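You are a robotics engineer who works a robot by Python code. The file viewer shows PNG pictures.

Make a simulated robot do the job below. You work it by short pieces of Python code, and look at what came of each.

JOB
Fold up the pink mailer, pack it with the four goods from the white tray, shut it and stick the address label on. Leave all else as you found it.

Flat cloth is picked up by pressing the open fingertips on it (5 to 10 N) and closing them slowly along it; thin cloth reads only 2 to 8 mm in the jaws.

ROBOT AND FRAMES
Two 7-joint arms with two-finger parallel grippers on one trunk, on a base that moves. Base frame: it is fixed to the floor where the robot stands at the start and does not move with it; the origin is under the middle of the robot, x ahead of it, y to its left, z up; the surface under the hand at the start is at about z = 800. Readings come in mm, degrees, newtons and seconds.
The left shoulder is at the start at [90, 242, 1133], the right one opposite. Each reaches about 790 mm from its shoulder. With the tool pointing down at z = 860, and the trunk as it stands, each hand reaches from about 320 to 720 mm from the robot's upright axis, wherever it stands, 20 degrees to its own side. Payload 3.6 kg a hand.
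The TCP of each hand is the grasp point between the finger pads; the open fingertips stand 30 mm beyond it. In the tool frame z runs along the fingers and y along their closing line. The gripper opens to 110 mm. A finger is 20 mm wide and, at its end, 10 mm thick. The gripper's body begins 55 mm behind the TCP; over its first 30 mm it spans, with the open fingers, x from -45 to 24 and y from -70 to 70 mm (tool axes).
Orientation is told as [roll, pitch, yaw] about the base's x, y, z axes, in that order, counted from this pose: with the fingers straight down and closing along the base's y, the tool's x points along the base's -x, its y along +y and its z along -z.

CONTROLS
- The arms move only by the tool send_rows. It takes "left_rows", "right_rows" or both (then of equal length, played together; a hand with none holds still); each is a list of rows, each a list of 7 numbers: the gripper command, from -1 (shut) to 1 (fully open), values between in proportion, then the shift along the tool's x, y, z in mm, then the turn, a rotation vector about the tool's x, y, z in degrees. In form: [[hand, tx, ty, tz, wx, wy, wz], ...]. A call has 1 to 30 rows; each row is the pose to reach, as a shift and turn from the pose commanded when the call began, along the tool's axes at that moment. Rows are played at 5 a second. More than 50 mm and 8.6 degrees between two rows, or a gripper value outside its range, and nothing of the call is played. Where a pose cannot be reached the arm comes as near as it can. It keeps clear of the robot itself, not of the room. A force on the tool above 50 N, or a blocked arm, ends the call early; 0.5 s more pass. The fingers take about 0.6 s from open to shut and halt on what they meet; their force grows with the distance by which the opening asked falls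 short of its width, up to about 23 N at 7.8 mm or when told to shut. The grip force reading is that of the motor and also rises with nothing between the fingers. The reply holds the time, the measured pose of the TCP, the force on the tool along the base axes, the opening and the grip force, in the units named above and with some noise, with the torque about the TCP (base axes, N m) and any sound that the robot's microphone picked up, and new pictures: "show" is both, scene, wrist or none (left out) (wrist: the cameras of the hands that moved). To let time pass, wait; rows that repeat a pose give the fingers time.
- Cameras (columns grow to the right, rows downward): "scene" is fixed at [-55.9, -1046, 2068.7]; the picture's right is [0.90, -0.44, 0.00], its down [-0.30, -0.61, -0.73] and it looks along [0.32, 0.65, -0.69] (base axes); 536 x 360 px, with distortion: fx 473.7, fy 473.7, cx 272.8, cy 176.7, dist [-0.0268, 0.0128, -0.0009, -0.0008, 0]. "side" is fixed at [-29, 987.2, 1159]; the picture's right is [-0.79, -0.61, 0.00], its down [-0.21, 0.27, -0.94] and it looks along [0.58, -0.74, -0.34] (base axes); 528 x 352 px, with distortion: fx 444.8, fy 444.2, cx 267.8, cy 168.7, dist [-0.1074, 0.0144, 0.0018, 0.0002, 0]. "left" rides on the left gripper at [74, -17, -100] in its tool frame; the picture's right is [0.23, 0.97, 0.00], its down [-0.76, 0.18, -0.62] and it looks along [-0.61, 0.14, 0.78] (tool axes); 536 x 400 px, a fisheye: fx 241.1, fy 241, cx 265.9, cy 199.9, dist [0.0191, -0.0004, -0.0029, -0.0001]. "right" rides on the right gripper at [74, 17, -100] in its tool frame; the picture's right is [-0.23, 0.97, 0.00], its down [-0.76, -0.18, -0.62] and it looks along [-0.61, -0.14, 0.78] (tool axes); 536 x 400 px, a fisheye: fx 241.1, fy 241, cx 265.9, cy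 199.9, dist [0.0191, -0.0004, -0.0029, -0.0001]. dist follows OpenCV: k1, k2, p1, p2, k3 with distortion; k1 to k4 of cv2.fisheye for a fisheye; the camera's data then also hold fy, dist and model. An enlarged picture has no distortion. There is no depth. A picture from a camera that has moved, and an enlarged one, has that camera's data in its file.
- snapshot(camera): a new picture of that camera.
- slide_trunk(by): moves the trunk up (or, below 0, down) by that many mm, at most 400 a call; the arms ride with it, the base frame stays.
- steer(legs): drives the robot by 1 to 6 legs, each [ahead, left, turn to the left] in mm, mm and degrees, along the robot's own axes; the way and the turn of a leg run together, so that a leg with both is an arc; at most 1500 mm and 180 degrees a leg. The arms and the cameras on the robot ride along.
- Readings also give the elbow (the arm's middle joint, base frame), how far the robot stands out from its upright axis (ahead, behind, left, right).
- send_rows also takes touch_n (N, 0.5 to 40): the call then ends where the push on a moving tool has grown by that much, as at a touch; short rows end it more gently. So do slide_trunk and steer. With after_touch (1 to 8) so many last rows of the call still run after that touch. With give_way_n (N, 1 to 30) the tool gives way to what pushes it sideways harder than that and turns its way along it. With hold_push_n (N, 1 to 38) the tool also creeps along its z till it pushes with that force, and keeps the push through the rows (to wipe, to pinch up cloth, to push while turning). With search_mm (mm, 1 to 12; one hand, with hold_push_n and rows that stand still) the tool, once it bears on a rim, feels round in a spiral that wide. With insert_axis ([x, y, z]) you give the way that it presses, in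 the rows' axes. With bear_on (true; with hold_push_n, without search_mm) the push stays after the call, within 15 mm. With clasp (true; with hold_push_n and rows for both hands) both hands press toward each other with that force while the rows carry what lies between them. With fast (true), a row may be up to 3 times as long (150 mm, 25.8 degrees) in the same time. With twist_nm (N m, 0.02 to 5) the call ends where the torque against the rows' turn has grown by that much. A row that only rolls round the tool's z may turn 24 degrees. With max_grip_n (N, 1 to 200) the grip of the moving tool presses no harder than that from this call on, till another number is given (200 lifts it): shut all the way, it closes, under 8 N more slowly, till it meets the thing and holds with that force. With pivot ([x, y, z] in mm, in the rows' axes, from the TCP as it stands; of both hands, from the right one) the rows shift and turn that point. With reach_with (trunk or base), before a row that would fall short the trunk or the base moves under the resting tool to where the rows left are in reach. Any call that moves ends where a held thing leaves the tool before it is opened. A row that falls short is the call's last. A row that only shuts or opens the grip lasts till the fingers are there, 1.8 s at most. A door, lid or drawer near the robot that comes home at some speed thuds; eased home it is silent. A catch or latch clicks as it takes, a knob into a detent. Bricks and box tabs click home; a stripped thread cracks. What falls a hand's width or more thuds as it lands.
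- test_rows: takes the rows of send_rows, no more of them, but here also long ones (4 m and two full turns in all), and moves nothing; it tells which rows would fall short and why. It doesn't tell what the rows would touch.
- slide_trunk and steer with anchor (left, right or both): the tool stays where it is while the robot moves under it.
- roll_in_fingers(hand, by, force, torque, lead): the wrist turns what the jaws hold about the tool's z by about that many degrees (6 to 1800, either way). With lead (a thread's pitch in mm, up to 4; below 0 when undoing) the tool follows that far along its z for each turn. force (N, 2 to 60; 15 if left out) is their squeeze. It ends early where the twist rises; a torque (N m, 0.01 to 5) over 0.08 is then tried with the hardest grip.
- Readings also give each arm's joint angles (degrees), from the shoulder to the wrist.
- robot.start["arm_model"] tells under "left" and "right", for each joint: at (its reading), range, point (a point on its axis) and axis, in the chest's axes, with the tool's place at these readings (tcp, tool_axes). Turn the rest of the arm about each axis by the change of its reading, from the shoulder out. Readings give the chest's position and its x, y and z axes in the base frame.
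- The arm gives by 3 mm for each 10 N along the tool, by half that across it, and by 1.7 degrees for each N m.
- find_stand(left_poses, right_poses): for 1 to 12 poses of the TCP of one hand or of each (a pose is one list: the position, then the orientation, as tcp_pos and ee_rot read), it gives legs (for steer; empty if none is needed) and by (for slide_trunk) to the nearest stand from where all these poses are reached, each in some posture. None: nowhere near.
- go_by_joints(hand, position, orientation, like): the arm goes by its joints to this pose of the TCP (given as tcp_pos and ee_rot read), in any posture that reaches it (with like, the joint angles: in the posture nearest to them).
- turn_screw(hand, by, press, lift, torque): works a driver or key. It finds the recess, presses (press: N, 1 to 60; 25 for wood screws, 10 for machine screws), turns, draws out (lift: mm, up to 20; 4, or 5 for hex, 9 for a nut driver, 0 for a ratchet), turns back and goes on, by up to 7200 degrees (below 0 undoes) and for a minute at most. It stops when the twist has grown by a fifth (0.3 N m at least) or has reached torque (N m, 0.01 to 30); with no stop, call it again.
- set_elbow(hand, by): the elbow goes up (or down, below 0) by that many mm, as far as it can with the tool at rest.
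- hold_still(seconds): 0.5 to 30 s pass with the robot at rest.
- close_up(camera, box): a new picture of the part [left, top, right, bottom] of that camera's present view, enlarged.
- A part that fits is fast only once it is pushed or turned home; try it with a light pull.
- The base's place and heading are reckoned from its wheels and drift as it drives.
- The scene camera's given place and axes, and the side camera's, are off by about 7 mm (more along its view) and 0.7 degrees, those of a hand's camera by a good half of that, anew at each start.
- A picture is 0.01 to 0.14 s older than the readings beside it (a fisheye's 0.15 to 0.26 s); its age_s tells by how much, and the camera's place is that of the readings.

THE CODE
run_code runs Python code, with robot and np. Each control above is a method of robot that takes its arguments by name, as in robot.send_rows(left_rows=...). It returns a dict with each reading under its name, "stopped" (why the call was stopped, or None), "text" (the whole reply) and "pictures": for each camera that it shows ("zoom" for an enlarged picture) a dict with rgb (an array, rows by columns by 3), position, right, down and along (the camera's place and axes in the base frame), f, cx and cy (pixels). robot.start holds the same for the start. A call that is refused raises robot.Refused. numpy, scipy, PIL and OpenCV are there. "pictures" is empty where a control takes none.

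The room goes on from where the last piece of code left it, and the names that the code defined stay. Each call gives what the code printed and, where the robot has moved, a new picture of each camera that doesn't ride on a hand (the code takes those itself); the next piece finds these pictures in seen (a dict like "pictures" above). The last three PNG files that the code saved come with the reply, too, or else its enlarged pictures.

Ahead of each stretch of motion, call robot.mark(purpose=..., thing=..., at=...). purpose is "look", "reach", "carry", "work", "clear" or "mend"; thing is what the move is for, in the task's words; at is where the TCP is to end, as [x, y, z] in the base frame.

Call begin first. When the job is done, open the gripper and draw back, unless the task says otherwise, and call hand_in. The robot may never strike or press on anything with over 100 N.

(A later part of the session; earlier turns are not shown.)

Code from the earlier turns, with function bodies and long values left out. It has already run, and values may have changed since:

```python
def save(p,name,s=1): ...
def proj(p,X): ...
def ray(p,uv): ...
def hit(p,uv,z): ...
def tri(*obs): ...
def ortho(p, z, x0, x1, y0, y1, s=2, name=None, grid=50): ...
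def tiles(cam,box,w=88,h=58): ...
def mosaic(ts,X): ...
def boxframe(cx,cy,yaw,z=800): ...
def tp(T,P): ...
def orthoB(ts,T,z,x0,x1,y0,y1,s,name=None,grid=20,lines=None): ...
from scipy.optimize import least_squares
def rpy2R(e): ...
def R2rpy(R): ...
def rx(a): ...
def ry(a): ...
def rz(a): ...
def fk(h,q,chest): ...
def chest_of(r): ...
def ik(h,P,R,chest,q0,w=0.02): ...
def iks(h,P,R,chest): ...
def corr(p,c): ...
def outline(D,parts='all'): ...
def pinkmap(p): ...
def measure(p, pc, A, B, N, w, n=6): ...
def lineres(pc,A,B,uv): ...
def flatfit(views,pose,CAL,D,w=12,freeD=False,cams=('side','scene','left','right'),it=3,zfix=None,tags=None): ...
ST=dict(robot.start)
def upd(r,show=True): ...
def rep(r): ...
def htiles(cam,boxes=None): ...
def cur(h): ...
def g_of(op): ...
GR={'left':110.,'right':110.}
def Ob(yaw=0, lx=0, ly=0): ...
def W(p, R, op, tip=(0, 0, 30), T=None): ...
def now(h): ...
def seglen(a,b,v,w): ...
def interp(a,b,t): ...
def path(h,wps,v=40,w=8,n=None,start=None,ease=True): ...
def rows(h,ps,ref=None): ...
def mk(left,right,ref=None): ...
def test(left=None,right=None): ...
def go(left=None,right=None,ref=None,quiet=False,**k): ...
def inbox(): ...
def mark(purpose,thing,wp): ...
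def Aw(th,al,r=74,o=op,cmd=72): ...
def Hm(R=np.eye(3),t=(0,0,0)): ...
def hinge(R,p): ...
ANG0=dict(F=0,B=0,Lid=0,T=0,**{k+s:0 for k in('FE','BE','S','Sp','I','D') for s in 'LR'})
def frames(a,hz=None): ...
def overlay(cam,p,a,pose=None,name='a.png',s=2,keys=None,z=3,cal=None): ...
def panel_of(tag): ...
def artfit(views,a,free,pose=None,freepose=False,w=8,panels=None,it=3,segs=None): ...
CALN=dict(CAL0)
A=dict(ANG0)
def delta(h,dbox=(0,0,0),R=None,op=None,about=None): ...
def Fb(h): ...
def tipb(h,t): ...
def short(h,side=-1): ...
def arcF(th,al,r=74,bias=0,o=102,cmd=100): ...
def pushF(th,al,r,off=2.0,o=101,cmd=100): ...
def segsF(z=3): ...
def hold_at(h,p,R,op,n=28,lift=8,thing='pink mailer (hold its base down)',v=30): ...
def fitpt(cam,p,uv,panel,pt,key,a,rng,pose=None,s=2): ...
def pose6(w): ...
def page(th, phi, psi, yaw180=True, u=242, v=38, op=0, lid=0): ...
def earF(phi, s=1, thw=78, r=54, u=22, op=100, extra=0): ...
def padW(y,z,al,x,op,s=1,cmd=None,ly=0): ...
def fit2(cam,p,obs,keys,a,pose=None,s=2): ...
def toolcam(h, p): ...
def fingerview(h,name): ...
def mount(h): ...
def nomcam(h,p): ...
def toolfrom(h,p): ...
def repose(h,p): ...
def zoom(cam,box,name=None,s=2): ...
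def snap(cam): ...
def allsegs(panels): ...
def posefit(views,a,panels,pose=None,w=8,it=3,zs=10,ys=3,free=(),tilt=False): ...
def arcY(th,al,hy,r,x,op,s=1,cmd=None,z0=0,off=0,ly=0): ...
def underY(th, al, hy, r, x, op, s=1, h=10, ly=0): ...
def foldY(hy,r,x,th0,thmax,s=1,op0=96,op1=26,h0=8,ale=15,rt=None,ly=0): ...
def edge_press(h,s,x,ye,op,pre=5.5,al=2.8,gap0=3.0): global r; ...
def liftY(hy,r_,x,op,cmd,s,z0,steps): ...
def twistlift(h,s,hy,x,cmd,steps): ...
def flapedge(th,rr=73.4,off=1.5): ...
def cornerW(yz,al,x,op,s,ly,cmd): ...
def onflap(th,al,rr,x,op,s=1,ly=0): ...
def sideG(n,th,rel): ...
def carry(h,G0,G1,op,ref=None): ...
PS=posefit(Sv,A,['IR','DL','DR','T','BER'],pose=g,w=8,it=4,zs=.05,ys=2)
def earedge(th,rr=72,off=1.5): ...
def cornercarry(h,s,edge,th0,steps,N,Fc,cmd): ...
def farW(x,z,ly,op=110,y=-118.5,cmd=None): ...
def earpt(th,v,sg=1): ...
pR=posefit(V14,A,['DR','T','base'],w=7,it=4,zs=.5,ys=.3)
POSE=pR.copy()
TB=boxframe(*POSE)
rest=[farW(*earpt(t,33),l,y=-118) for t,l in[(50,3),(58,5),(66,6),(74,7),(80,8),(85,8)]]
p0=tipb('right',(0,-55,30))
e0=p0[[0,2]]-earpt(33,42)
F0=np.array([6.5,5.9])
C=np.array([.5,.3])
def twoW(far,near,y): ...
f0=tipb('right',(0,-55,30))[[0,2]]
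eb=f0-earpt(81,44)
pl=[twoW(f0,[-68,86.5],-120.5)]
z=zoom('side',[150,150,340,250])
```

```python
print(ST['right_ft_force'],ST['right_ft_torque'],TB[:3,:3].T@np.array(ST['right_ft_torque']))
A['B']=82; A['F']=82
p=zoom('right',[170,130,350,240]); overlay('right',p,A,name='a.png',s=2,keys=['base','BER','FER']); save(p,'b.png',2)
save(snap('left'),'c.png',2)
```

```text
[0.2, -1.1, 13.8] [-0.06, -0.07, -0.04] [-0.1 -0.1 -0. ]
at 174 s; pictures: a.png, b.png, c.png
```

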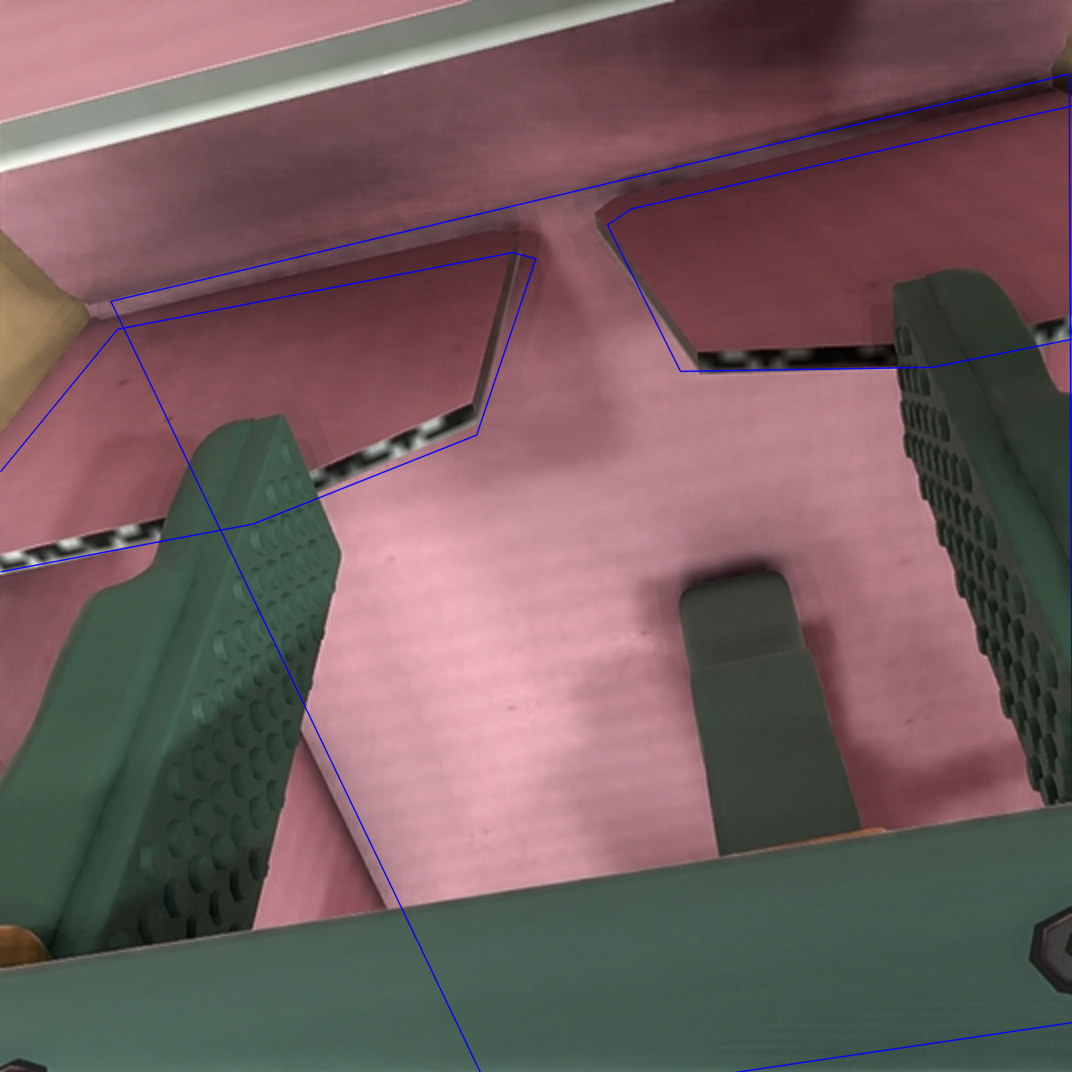

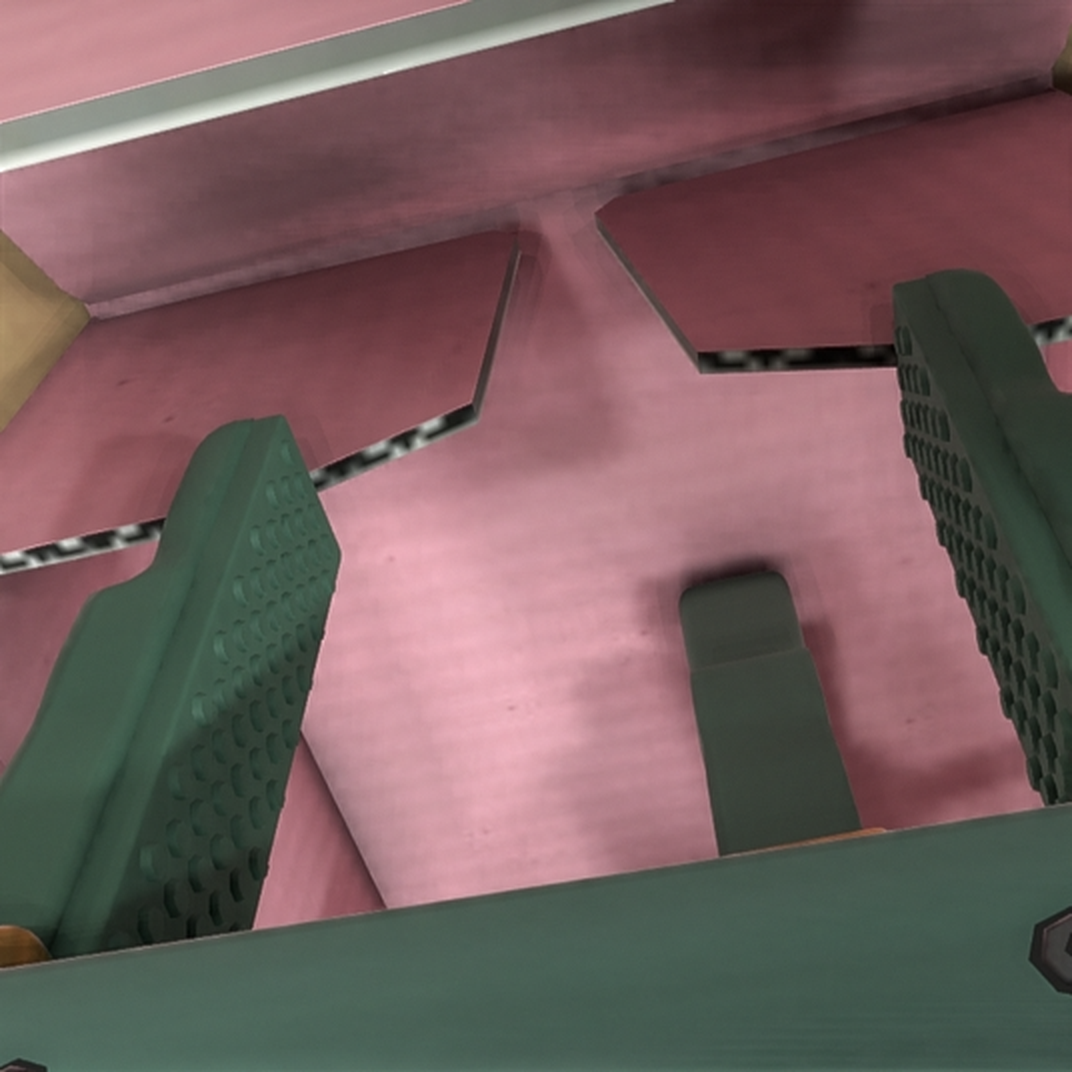

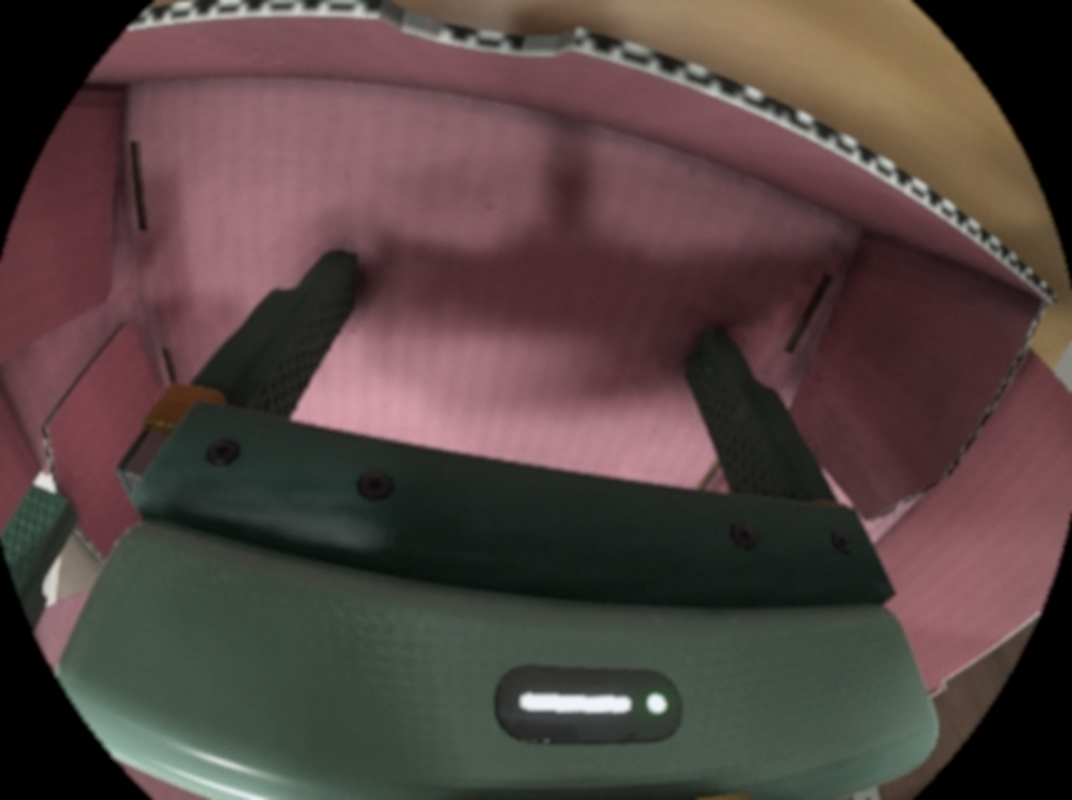

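```python
print(GR)
r=go(right=[delta('right',(0,0,0),op=o) for o in(60,56,53)],quiet=True); short('right',-1); print(tipb('right',(0,ST['right_opening']/2,30)),ST['right_ft_torque'])
p=zoom('right',[130,100,410,280]); A['B']=86; A['F']=86; overlay('right',p,A,name='a.png',s=2,keys=['base','BER','FER','F','B'])
z=zoom('side',[150,150,340,250]); overlay('side',z,A,pose=PS,name='c.png',keys=['base','F','FER','FEL','BER','B','BEL']);
```

```text
{'left': 110.0, 'right': 65.72136579177501}
right pad [  24.3 -117.6   74.4] F [ 1.6 -1.  11.2] op 55.0 0.0 rot [ 1.1  0.1 84.7] | other F [-1.9  8.8 34. ] None
[ -30.7 -117.6   75.4] [-0.02, -0.04, -0.01]
at 174 s; pictures: scene, side, a.png, c.png
```

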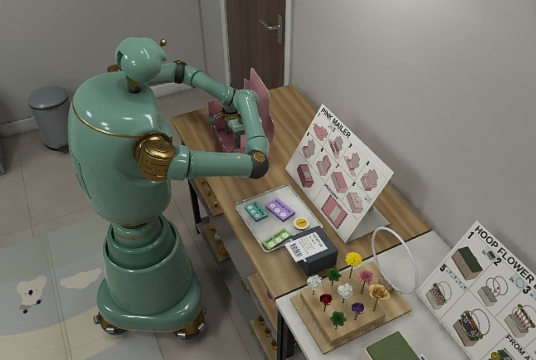

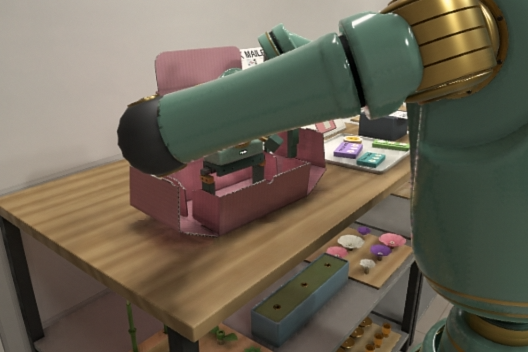

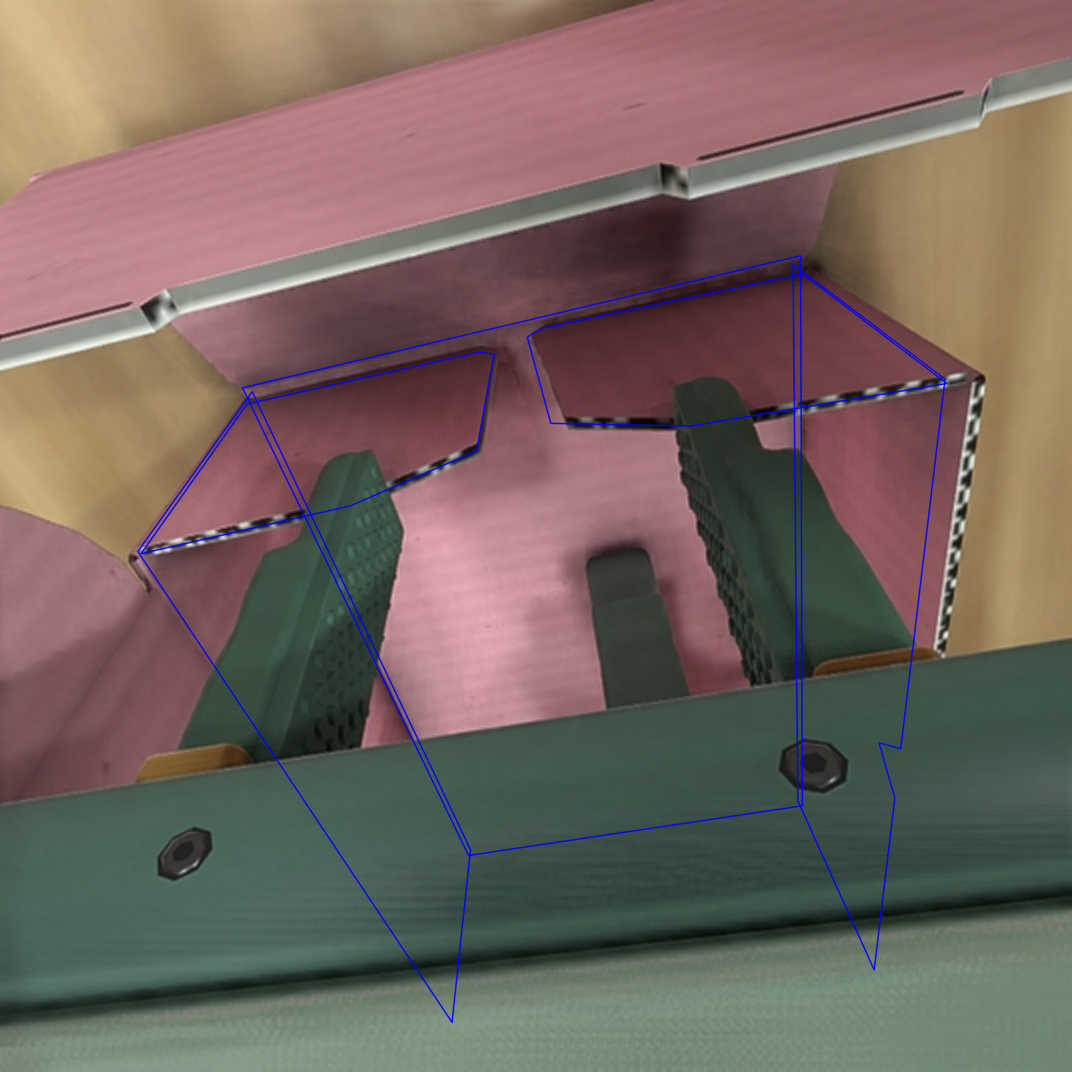

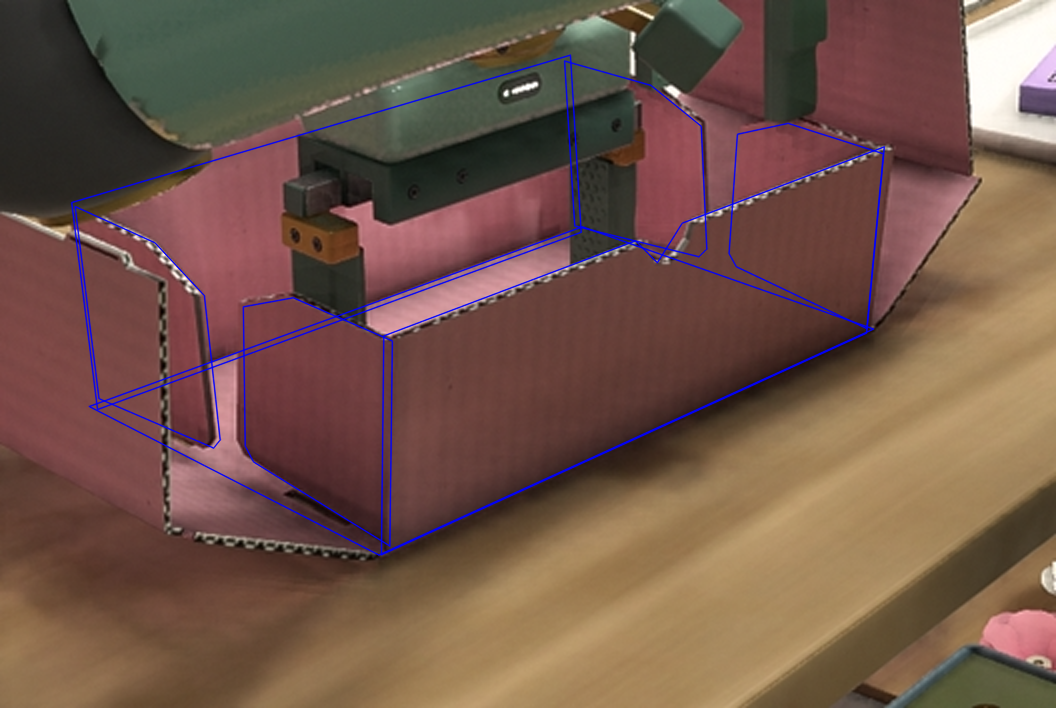

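```python
A['B']=86; A['F']=86
def wallpt(S,r,off=1.5):
    t=np.radians(S); return np.array([119+r*np.cos(t)+off*np.sin(t),1.5+r*np.sin(t)-off*np.cos(t)])
def backW(yz,al,s=1,x=0): return W((x,s*yz[0],yz[1]),Ob(0,-s*al,0),0,(0,-s*10,30))
def lockseq(s,x=0,S0=22):
    a=[backW(wallpt(S,rr),al,s,x) for S,rr,al in[(S0-2,73,25),(S0+8,72,28),(S0*.5+33,71,32),(55,70,36),(65,69,39),(75,68,42)]]
    b=[padW(*wallpt(S,rr),42,x,o,s) for S,rr,o in[(73,66,4),(77,68,12),(81,68,22),(85,66,38),(88,64,54)]]
    c=[]
    for psi,al,rho in[(-15,35,49),(-3,27,50),(9,19,51),(21,12,52),(33,6,53),(45,3,54),(57,0,55),(68,0,55),(76,0,55)]:
        rel=90+psi; sp=np.radians(89+rel/2); h2=np.array([120.3,76.5])+6*np.array([np.cos(sp),np.sin(sp)]); p=np.radians(psi)
        Q=h2+rho*np.array([-np.cos(p),-np.sin(p)])+1.5*np.array([-np.sin(p),np.cos(p)])
        o=(121.6-Q[0])/np.cos(np.radians(al)); c.append(padW(121.6,Q[1]-o*np.sin(np.radians(al)),al,x,o,s))
    return a,b,c
la,lb,lc=lockseq(1)
F=Fb('left'); rel_=(F[0]*.4,F[1]*.5,0)
d1=delta('left',(rel_[0],rel_[1],4)); d2=delta('left',(rel_[0],rel_[1],22))
off=np.array([F[0]*.4,F[1]*.5,11.]); offw=TB[:3,:3]@off
way=[W((-12,30,60),Ob(),80),W((-6,70,125),Ob(0,-6),40),W((0,165,138),Ob(0,-15),0),backW([214,95],22),backW([206,24],25)]
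way=[(p+offw,R,o) for p,R,o in way]
pl=[d1,d2]+path('left',way,v=42,start=d2); print(len(pl))
test(left=[(p,R,o) for p,R,o in way]+la+lb+lc)
for w in lb+lc: print(np.round(w[2]),end=' ')
```

```text
12
TEST every row is in reach
4.0 12.0 22.0 38.0 54.0 63.0 62.0 60.0 57.0 52.0 46.0 38.0 29.0 22.0
at 174 s; pictures: scene, side
```

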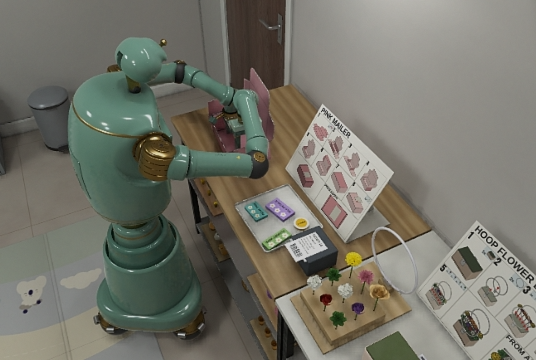

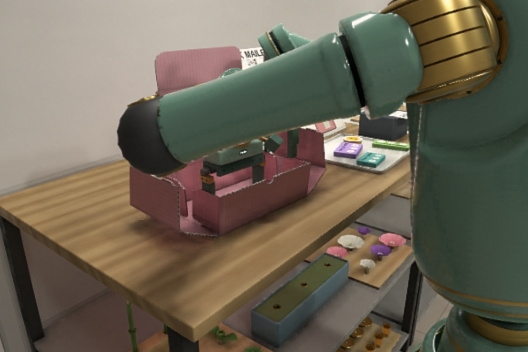

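```python
way=[W((-12,30,60),Ob(),80),W((-6,70,125),Ob(0,-6),40),W((0,160,142),Ob(0,-15),0),backW([210,128],20),backW([214,80],23),backW([205,24],25)]
way=[(p+offw,R,o) for p,R,o in way]
pl=[d1,d2]+path('left',way,v=40,start=d2)
mark('reach','left side wall of the pink mailer',way[-1])
r=go(left=pl); short('right',-1)
z=zoom('side',[110,130,340,270]); overlay('side',z,A,pose=PS,name='c.png',keys=['base','F','FER','FEL','BER','B','BEL','SL','IL']);
overlay('left',snap('left'),A,name='a.png',s=2,keys=['base','F','FEL','B','BEL','SL','IL'])
overlay('right',zoom('right',[130,100,410,280]),A,name='b.png',s=1.5,keys=['base','BER','FER','F','B']);
```

```text
l [527.2 620.7 844.4] [-25.3   0.2  -5.5] F [ 0.  -0.2 -0.3] T [-0.03, 0.0, 0.01] op 0.0 18.3 q [ 65  61 -59  90 126 -96  46]
r [493.4 275.3 903.8] [ 1.1  0.  84.7] F [-0.8 -0.6 11.4] T [-0.03, -0.11, -0.01] op 52.5 0.0 q [  82   14  -72   96  120 -131   40]
clock: 177.6 |left joints allow a turn about the tool's z of: [250.0, -140.0]
  tips in box: ('l', array([ -0.7, 216.6,  16.6])) ('r', array([  -2.7, -117.6,   73.1]))
right pad [  23.6 -117.6   72.6] F [-0.7 -0.7 11.4] op 52.5 0.0 rot [ 1.1  0.  84.7] | other F [ 0.  -0.2 -0.3] None
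at 178 s; pictures: scene, side, c.png, a.png, b.png
```

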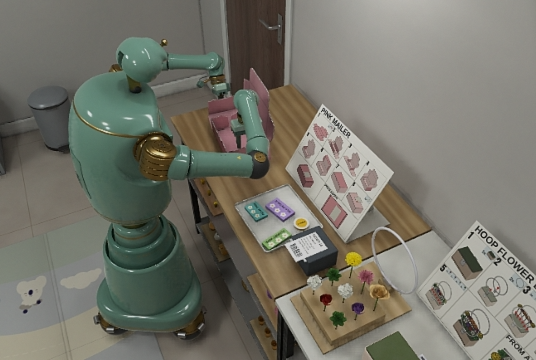

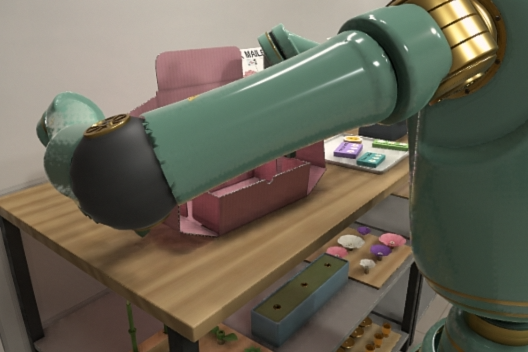

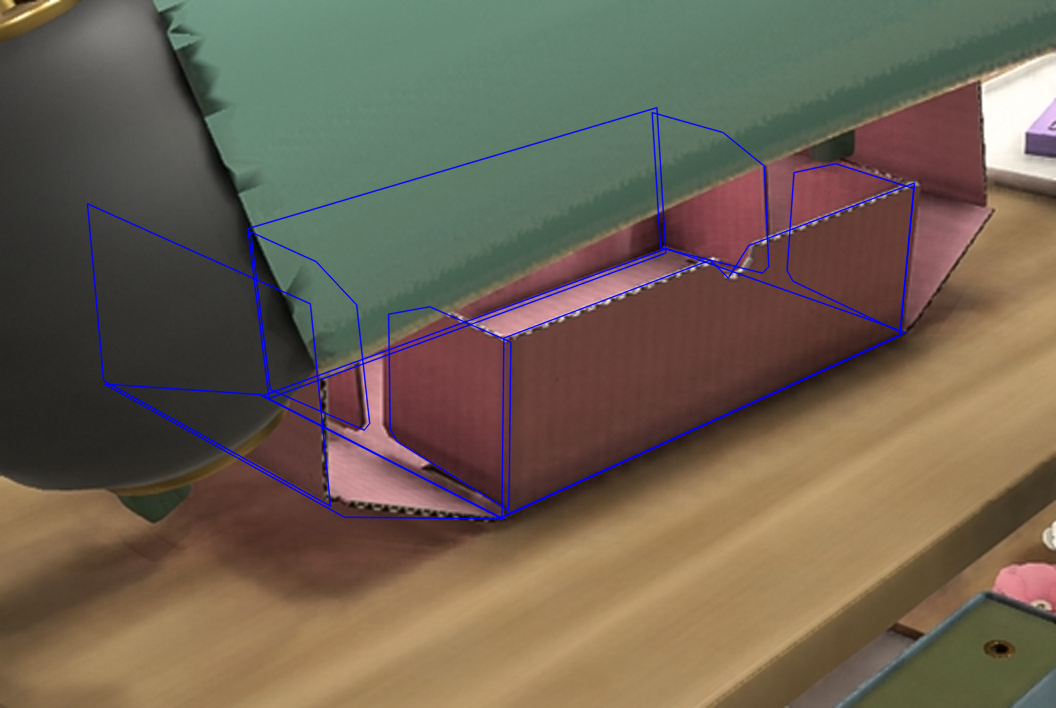

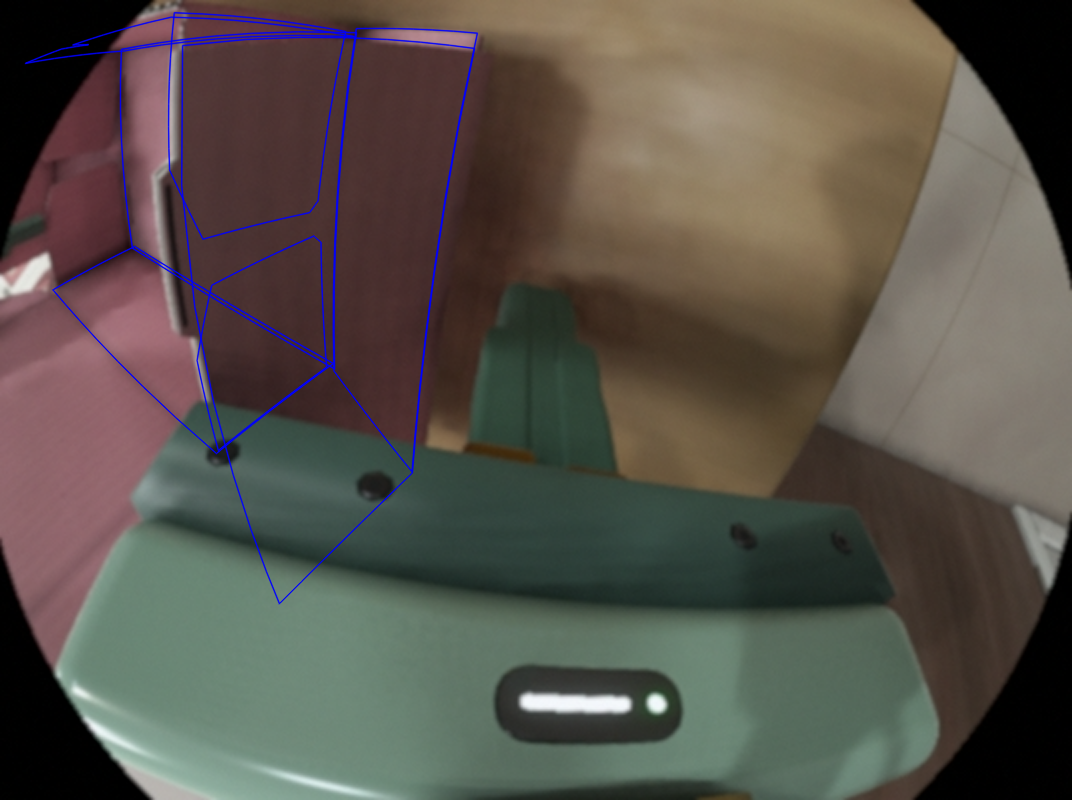

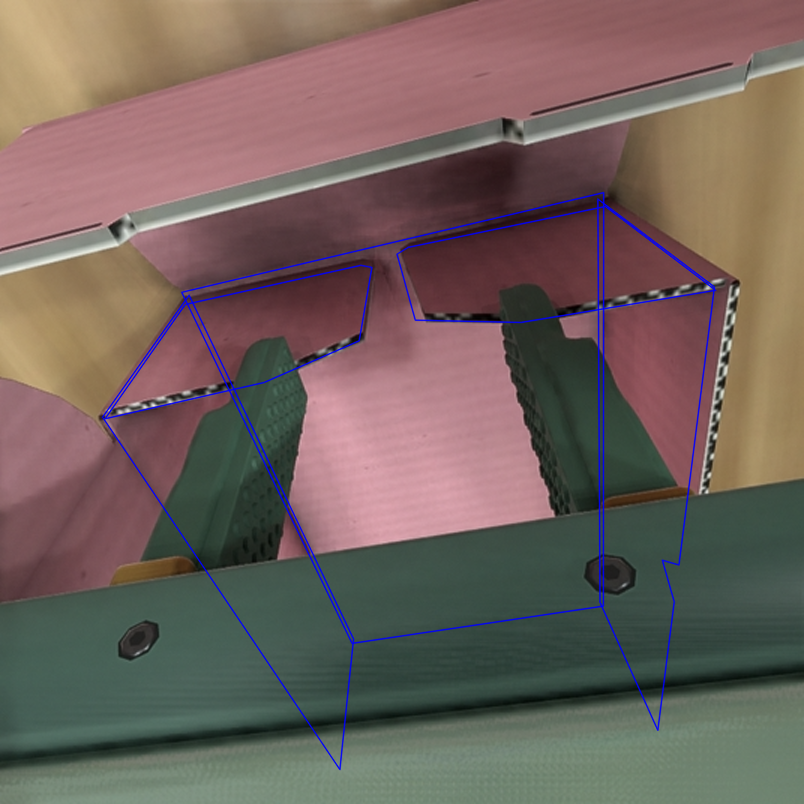

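```python
la,lb,lc=lockseq(1,S0=24)
mark('work','left side wall of the pink mailer',lb[-1])
r=go(left=path('left',la,v=16,w=6),quiet=True); short('left',1)
A.update(SL=75); overlay('left',zoom('left',[120,20,400,260]),A,name='b.png',s=1.5,keys=['base','SL','IL','F','FEL'])
r=go(left=lb,quiet=True); short('left',1)
A.update(SL=88); overlay('left',zoom('left',[120,20,400,260]),A,name='a.png',s=1.5,keys=['base','SL','IL','F','FEL'])
z=zoom('side',[110,130,340,270]); overlay('side',z,A,pose=PS,name='c.png',keys=['base','F','FER','FEL','BER','B','BEL','SL','IL']);
```

```text
left pad [ -0.4 145.2  60. ] F [ 0.4  1.4 -0.2] op 0.0 18.3 rot [-41.6  -0.2  -5.3] | other F [-0.6 -0.6 11. ] None
left pad [  0.8 124.3  66. ] F [-1.3  7.6  1. ] op 52.1 0.1 rot [-42.2   0.2  -5.6] | other F [ 1.4 -3.5  8.4] None
at 181 s; pictures: scene, side, b.png, a.png, c.png
```

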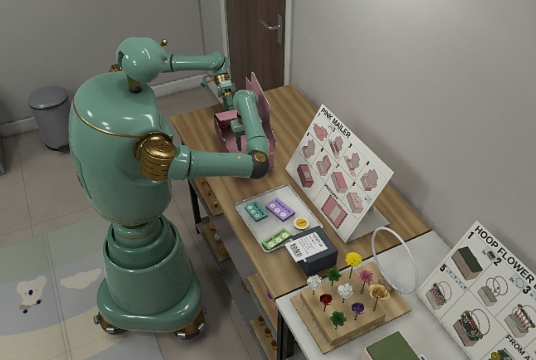

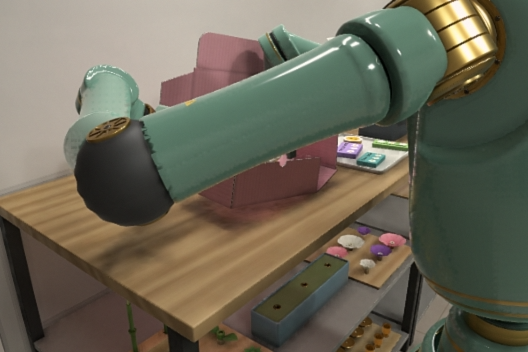

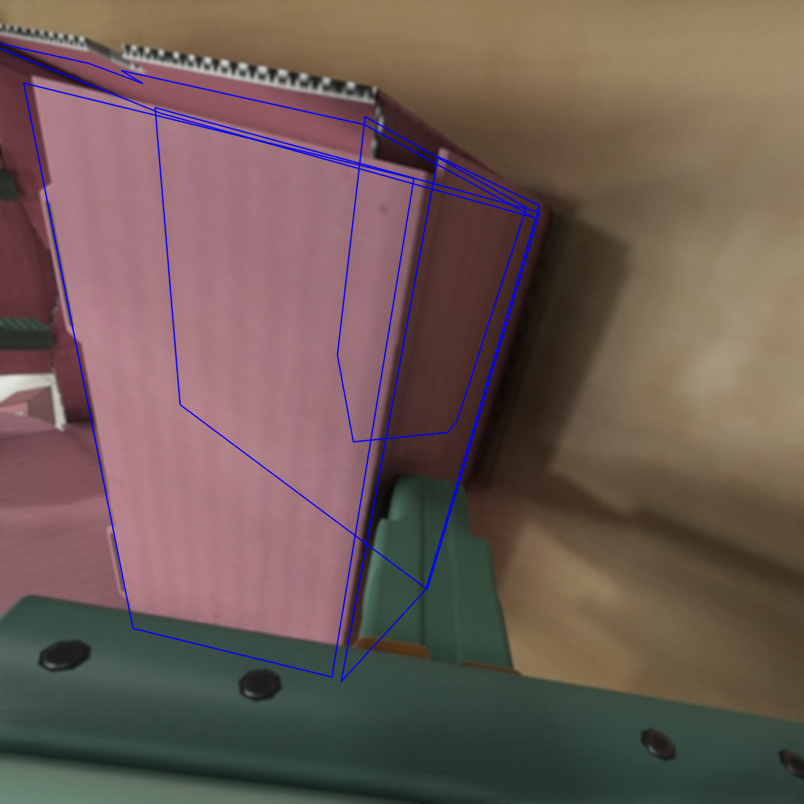

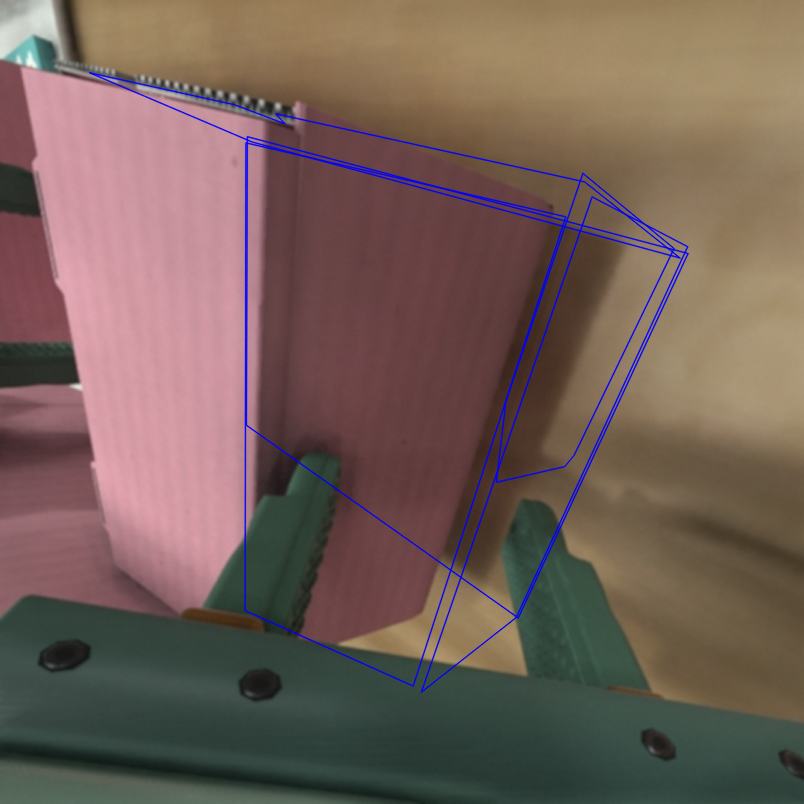

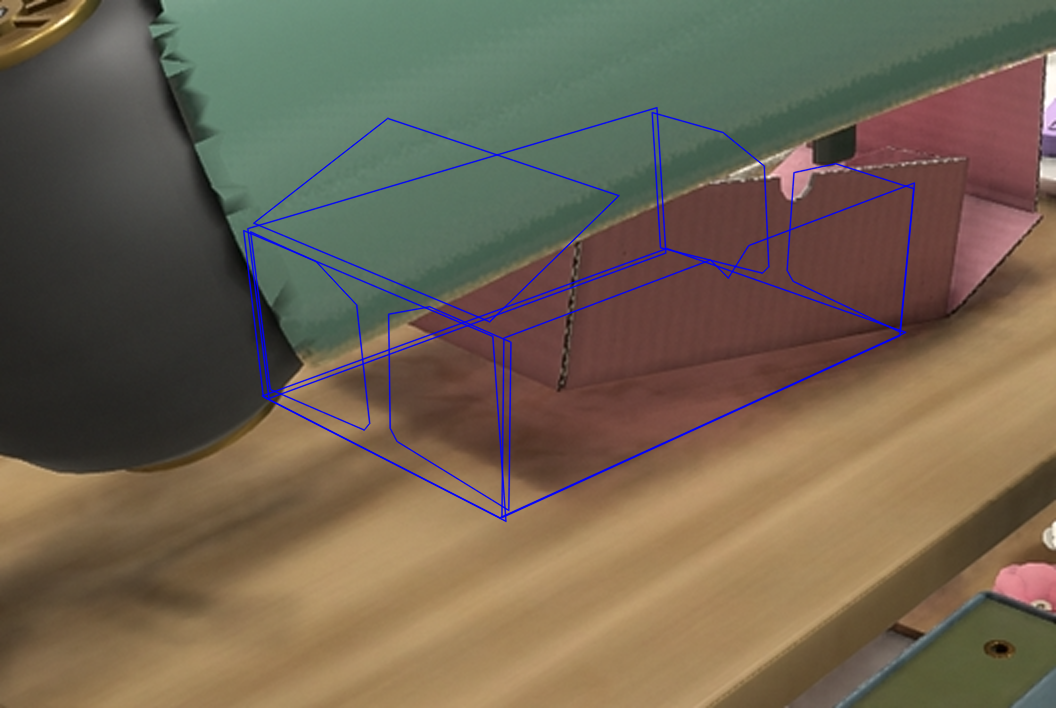

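```python
pr_=zoom('right',[100,60,440,300],'a.png',2)
zs=zoom('side',[190,140,350,230],'b.png',2)
zc=zoom('scene',[195,65,325,185],'c.png',2)
inbox(); print(tipb('left',(0,-26-10,30)),tipb('left',(0,-26,30)))
```

```text
tips in box: ('l', array([  0.8, 105. ,  83.5])) ('r', array([  -1.8, -118.2,   71.7]))
[  0.7  78.3 107.7] [  0.7  85.7 100.9]
at 181 s; pictures: a.png, b.png, c.png
```

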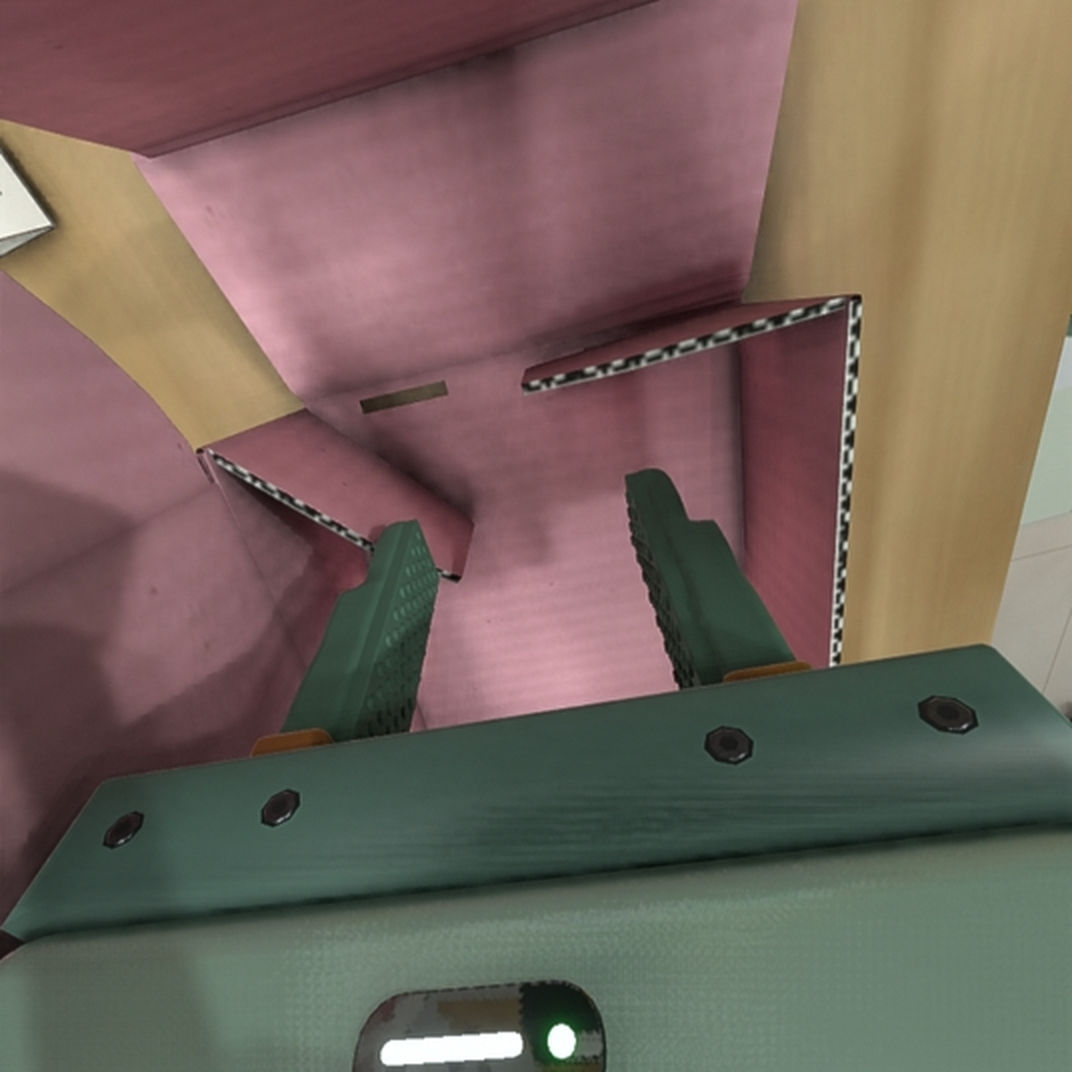

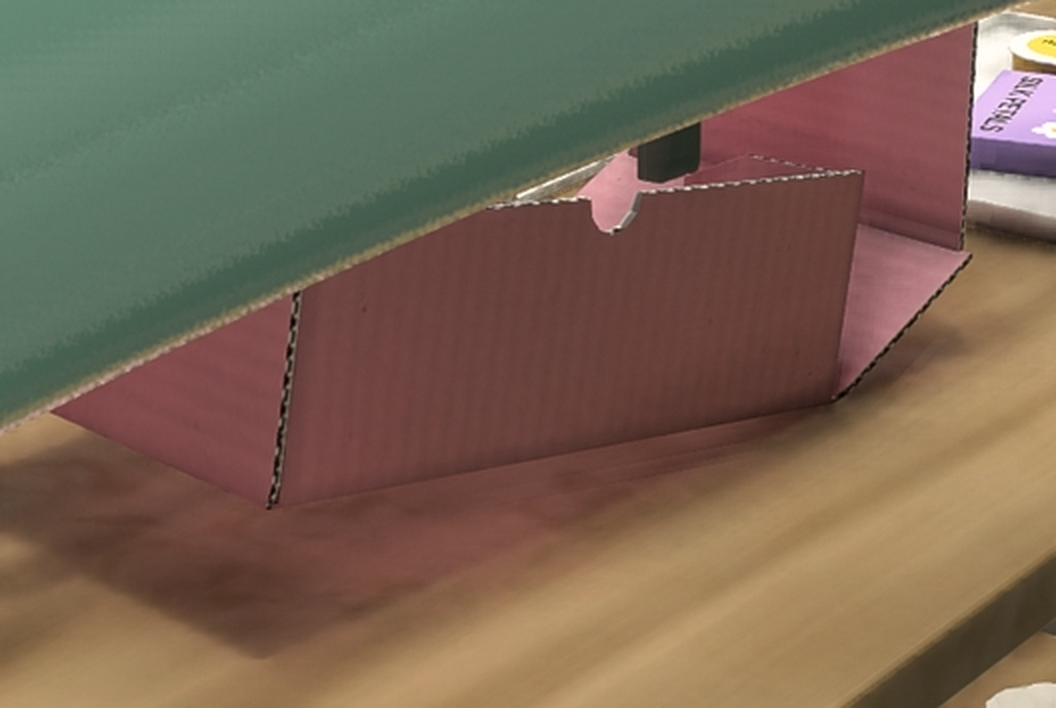

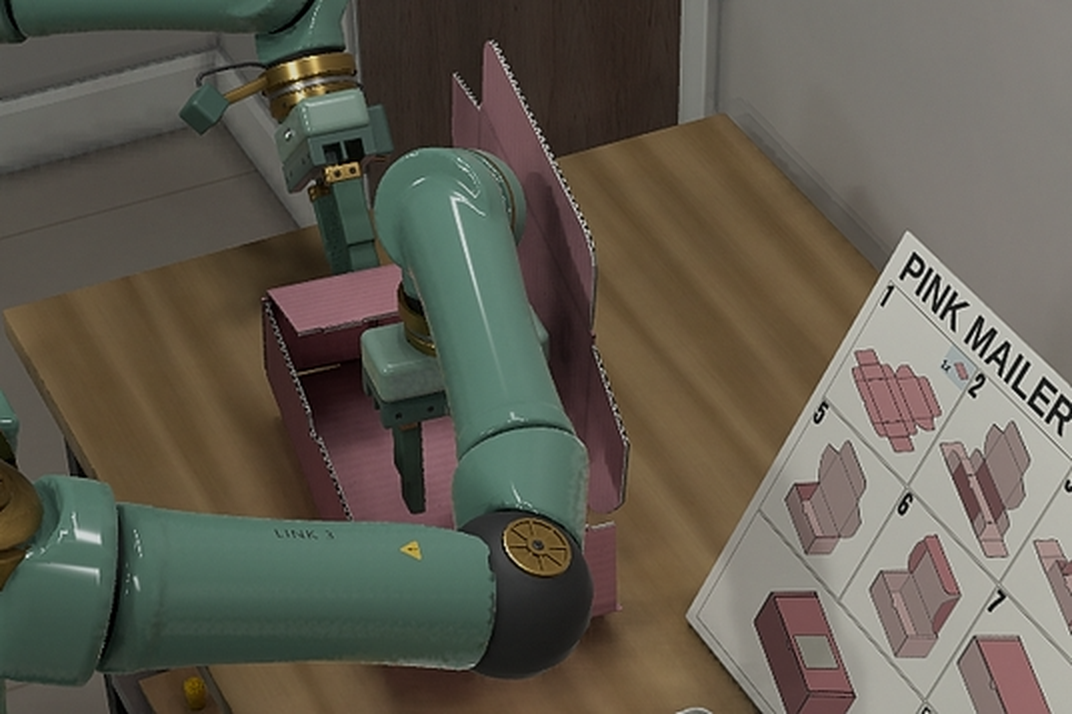

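```python
def pose6T(x): 
    T=TB@Hm(rz(x[2]),(x[0],x[1],0)); return T@hinge(rx(x[3]),(0,-119,0))
def fitpts(obs,a,keys,x0=(0,-20,0,8),wroll=1e-3):
    def f(x):
        b=dict(a); b.update(zip(keys,x[4:])); M=frames(b); T=pose6T(x); out=[]
        for cam,p,s,k,pt,uv in obs:
            X=tp(T@M[k],pt)
            if cam=='side': X=tp(SIDE,X)
            o,d=ray(corr(p,CALN[cam]),(np.array(uv)+.5)/s-.5); e=X-o; out.append(e-d*(e@d))
        return np.r_[np.concatenate(out),(x[4:]-[a[k] for k in keys])/30,(x[3]-x0[3])*wroll]
    q=least_squares(f,np.r_[x0,[a[k] for k in keys]],loss='soft_l1'); print(np.round(q.x[:4],1),dict(zip(keys,np.round(q.x[4:],1).tolist())),'res',np.round(np.linalg.norm(q.fun[:3*len(obs)].reshape(-1,3),axis=1),1))
    return q.x
SIDE=boxframe(*PS)@np.linalg.inv(TB)
obs=[('side',zs,2,'SL',[-77.6,120,0],(270,507)),('side',zs,2,'SL',[77.6,120,0],(52,412)),('side',zs,2,'F',[-150,-116.8,0],(863,172)),('side',zs,2,'F',[-139,0,0],(612,233)),('side',zs,2,'base',[-77,-119,0],(838,402)),('side',zs,2,'SR',[-77.6,-194,0],(971,258)),
 ('right',pr_,2,'F',[-150,-116.8,1.5],(855,297)),('right',pr_,2,'base',[55.7,-115.1,3],(360,401)),('right',pr_,2,'base',[24.5,-115.1,3],(444,381)),('right',pr_,2,'B',[150.5,-116.8,1.5],(202,451)),
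 ('right',pr_,2,'BER',[132.5,-188.3,1.5],(457,578)),('right',pr_,2,'FER',[-132.5,-188.3,1.5],(524,388))]
A['BER']=125
xx=fitpts(obs,A,['F','B','BER','FER','SR'])
Tn=pose6T(xx); Tni=np.linalg.inv(Tn)@TB
print('L inner back corner',tp(Tni,tipb('left',(0,-36,30))),'R far',tp(Tni,tipb('right',(0,-31,30))),'R near',tp(Tni,tipb('right',(0,31,30))))
```

```text
[ -2.7 -27.9  -0.8  10.2] {'F': 91.4, 'B': 92.0, 'BER': 138.0, 'FER': 93.7, 'SR': 37.6} res [ 0.8 42.6  2.4  1.8  3.4  0.8  1.   0.3  0.2  0.6  1.4  1.5]
L inner back corner [  1.9 121.8  65.9] R far [ 33.1 -77.8  65.2] R near [-28.9 -78.2  65.8]
at 181 s; pictures: none, as the robot has not moved
```

```python
def earP(B,phi,v,u,sg=1):
    k='BER' if sg>0 else 'FER'; a=dict(ANG0); a['B' if sg>0 else 'F']=B; a[k]=phi
    return tp(frames(a)[k],[sg*(76+u),-(116.3+v),1.5])
def twoT(T,far,near,op=None):
    # right hand with its fingertip centres at the two points (box frame T)
    far=tp(T,far); near=tp(T,near); yv=near-far; d=np.linalg.norm(yv); yv/=d
    z=np.array([0,0,-1.]); z-=yv*(z@yv); z/=np.linalg.norm(z); R=np.array([np.cross(yv,z),yv,z]).T
    return ((far+near)/2-30*z,R,d-10 if op is None else op)
far0=tp(Tni,tipb('right',(0,-31.25,30))); e=far0-earP(92,138,55,65); print(e)
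cL=tp(Tni,tipb('left',(0,-36,30))); PL,RL=cur('left'); c_w=PL+RL@[0,-36,30]
pl=[];pr=[]
for f,nz in[(.1,70),(.25,75),(.42,78),(.6,79.5),(.78,80),(.92,80),(1,80)]:
    x=xx.copy(); x[3]=10.2*(1-f); T=pose6T(x)
    pl.append((PL+tp(T,cL+[0,1.0*f,-1*f])-c_w,RL,GR['left']))
    far=earP(92-3.5*f,138-35*f,55,65)+e*[1,1,1]+[0,0,-1.5*min(1,3*f)]
    near=np.array([-28.9-4.5*f,-78.2-38*f,nz])
    pr.append(twoT(T,far,near))
print([round(w[2],1) for w in pr],R2rpy(pr[-1][1]))
test(left=pl,right=pr)
mark('mend','pink mailer (set it flat again)',pl[-1])
r=go(left=pl,right=pr)
pr_=zoom('right',[100,60,440,300],'a.png',2)
zs=zoom('side',[190,140,350,240],'b.png',2)
```

```text
[-3.6 -2.4 -0. ]
[np.float64(51.0), np.float64(49.7), np.float64(48.5), np.float64(47.5), np.float64(46.8), np.float64(46.5), np.float64(46.5)] [14.   0.  94.2]
TEST every row is in reach
l [520.2 531.1 864.5] [-42.4   0.2  -5.5] F [0.5 1.2 0.9] T [-0.06, 0.05, -0.03] op 53.6 0.1 q [ 61  56 -55  94 133 -87  45]
r [489.9 256.2 902.3] [14.5 -0.5 94.5] F [1.8 0.4 4.4] T [-0.01, -0.13, 0.05] op 47.0 0.2 q [  84   15  -73   88  135 -135   28]
clock: 182.9 |left joints allow a turn about the tool's z of: [260.0, -140.0] |right joints allow a turn about the tool's z of: [190.0, -210.0]
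  tips in box: ('l', array([  0.7, 119.4,  41.6])) ('r', array([ -11.2, -138. ,   72.6]))
at 183 s; pictures: scene, side, a.png, b.png
```

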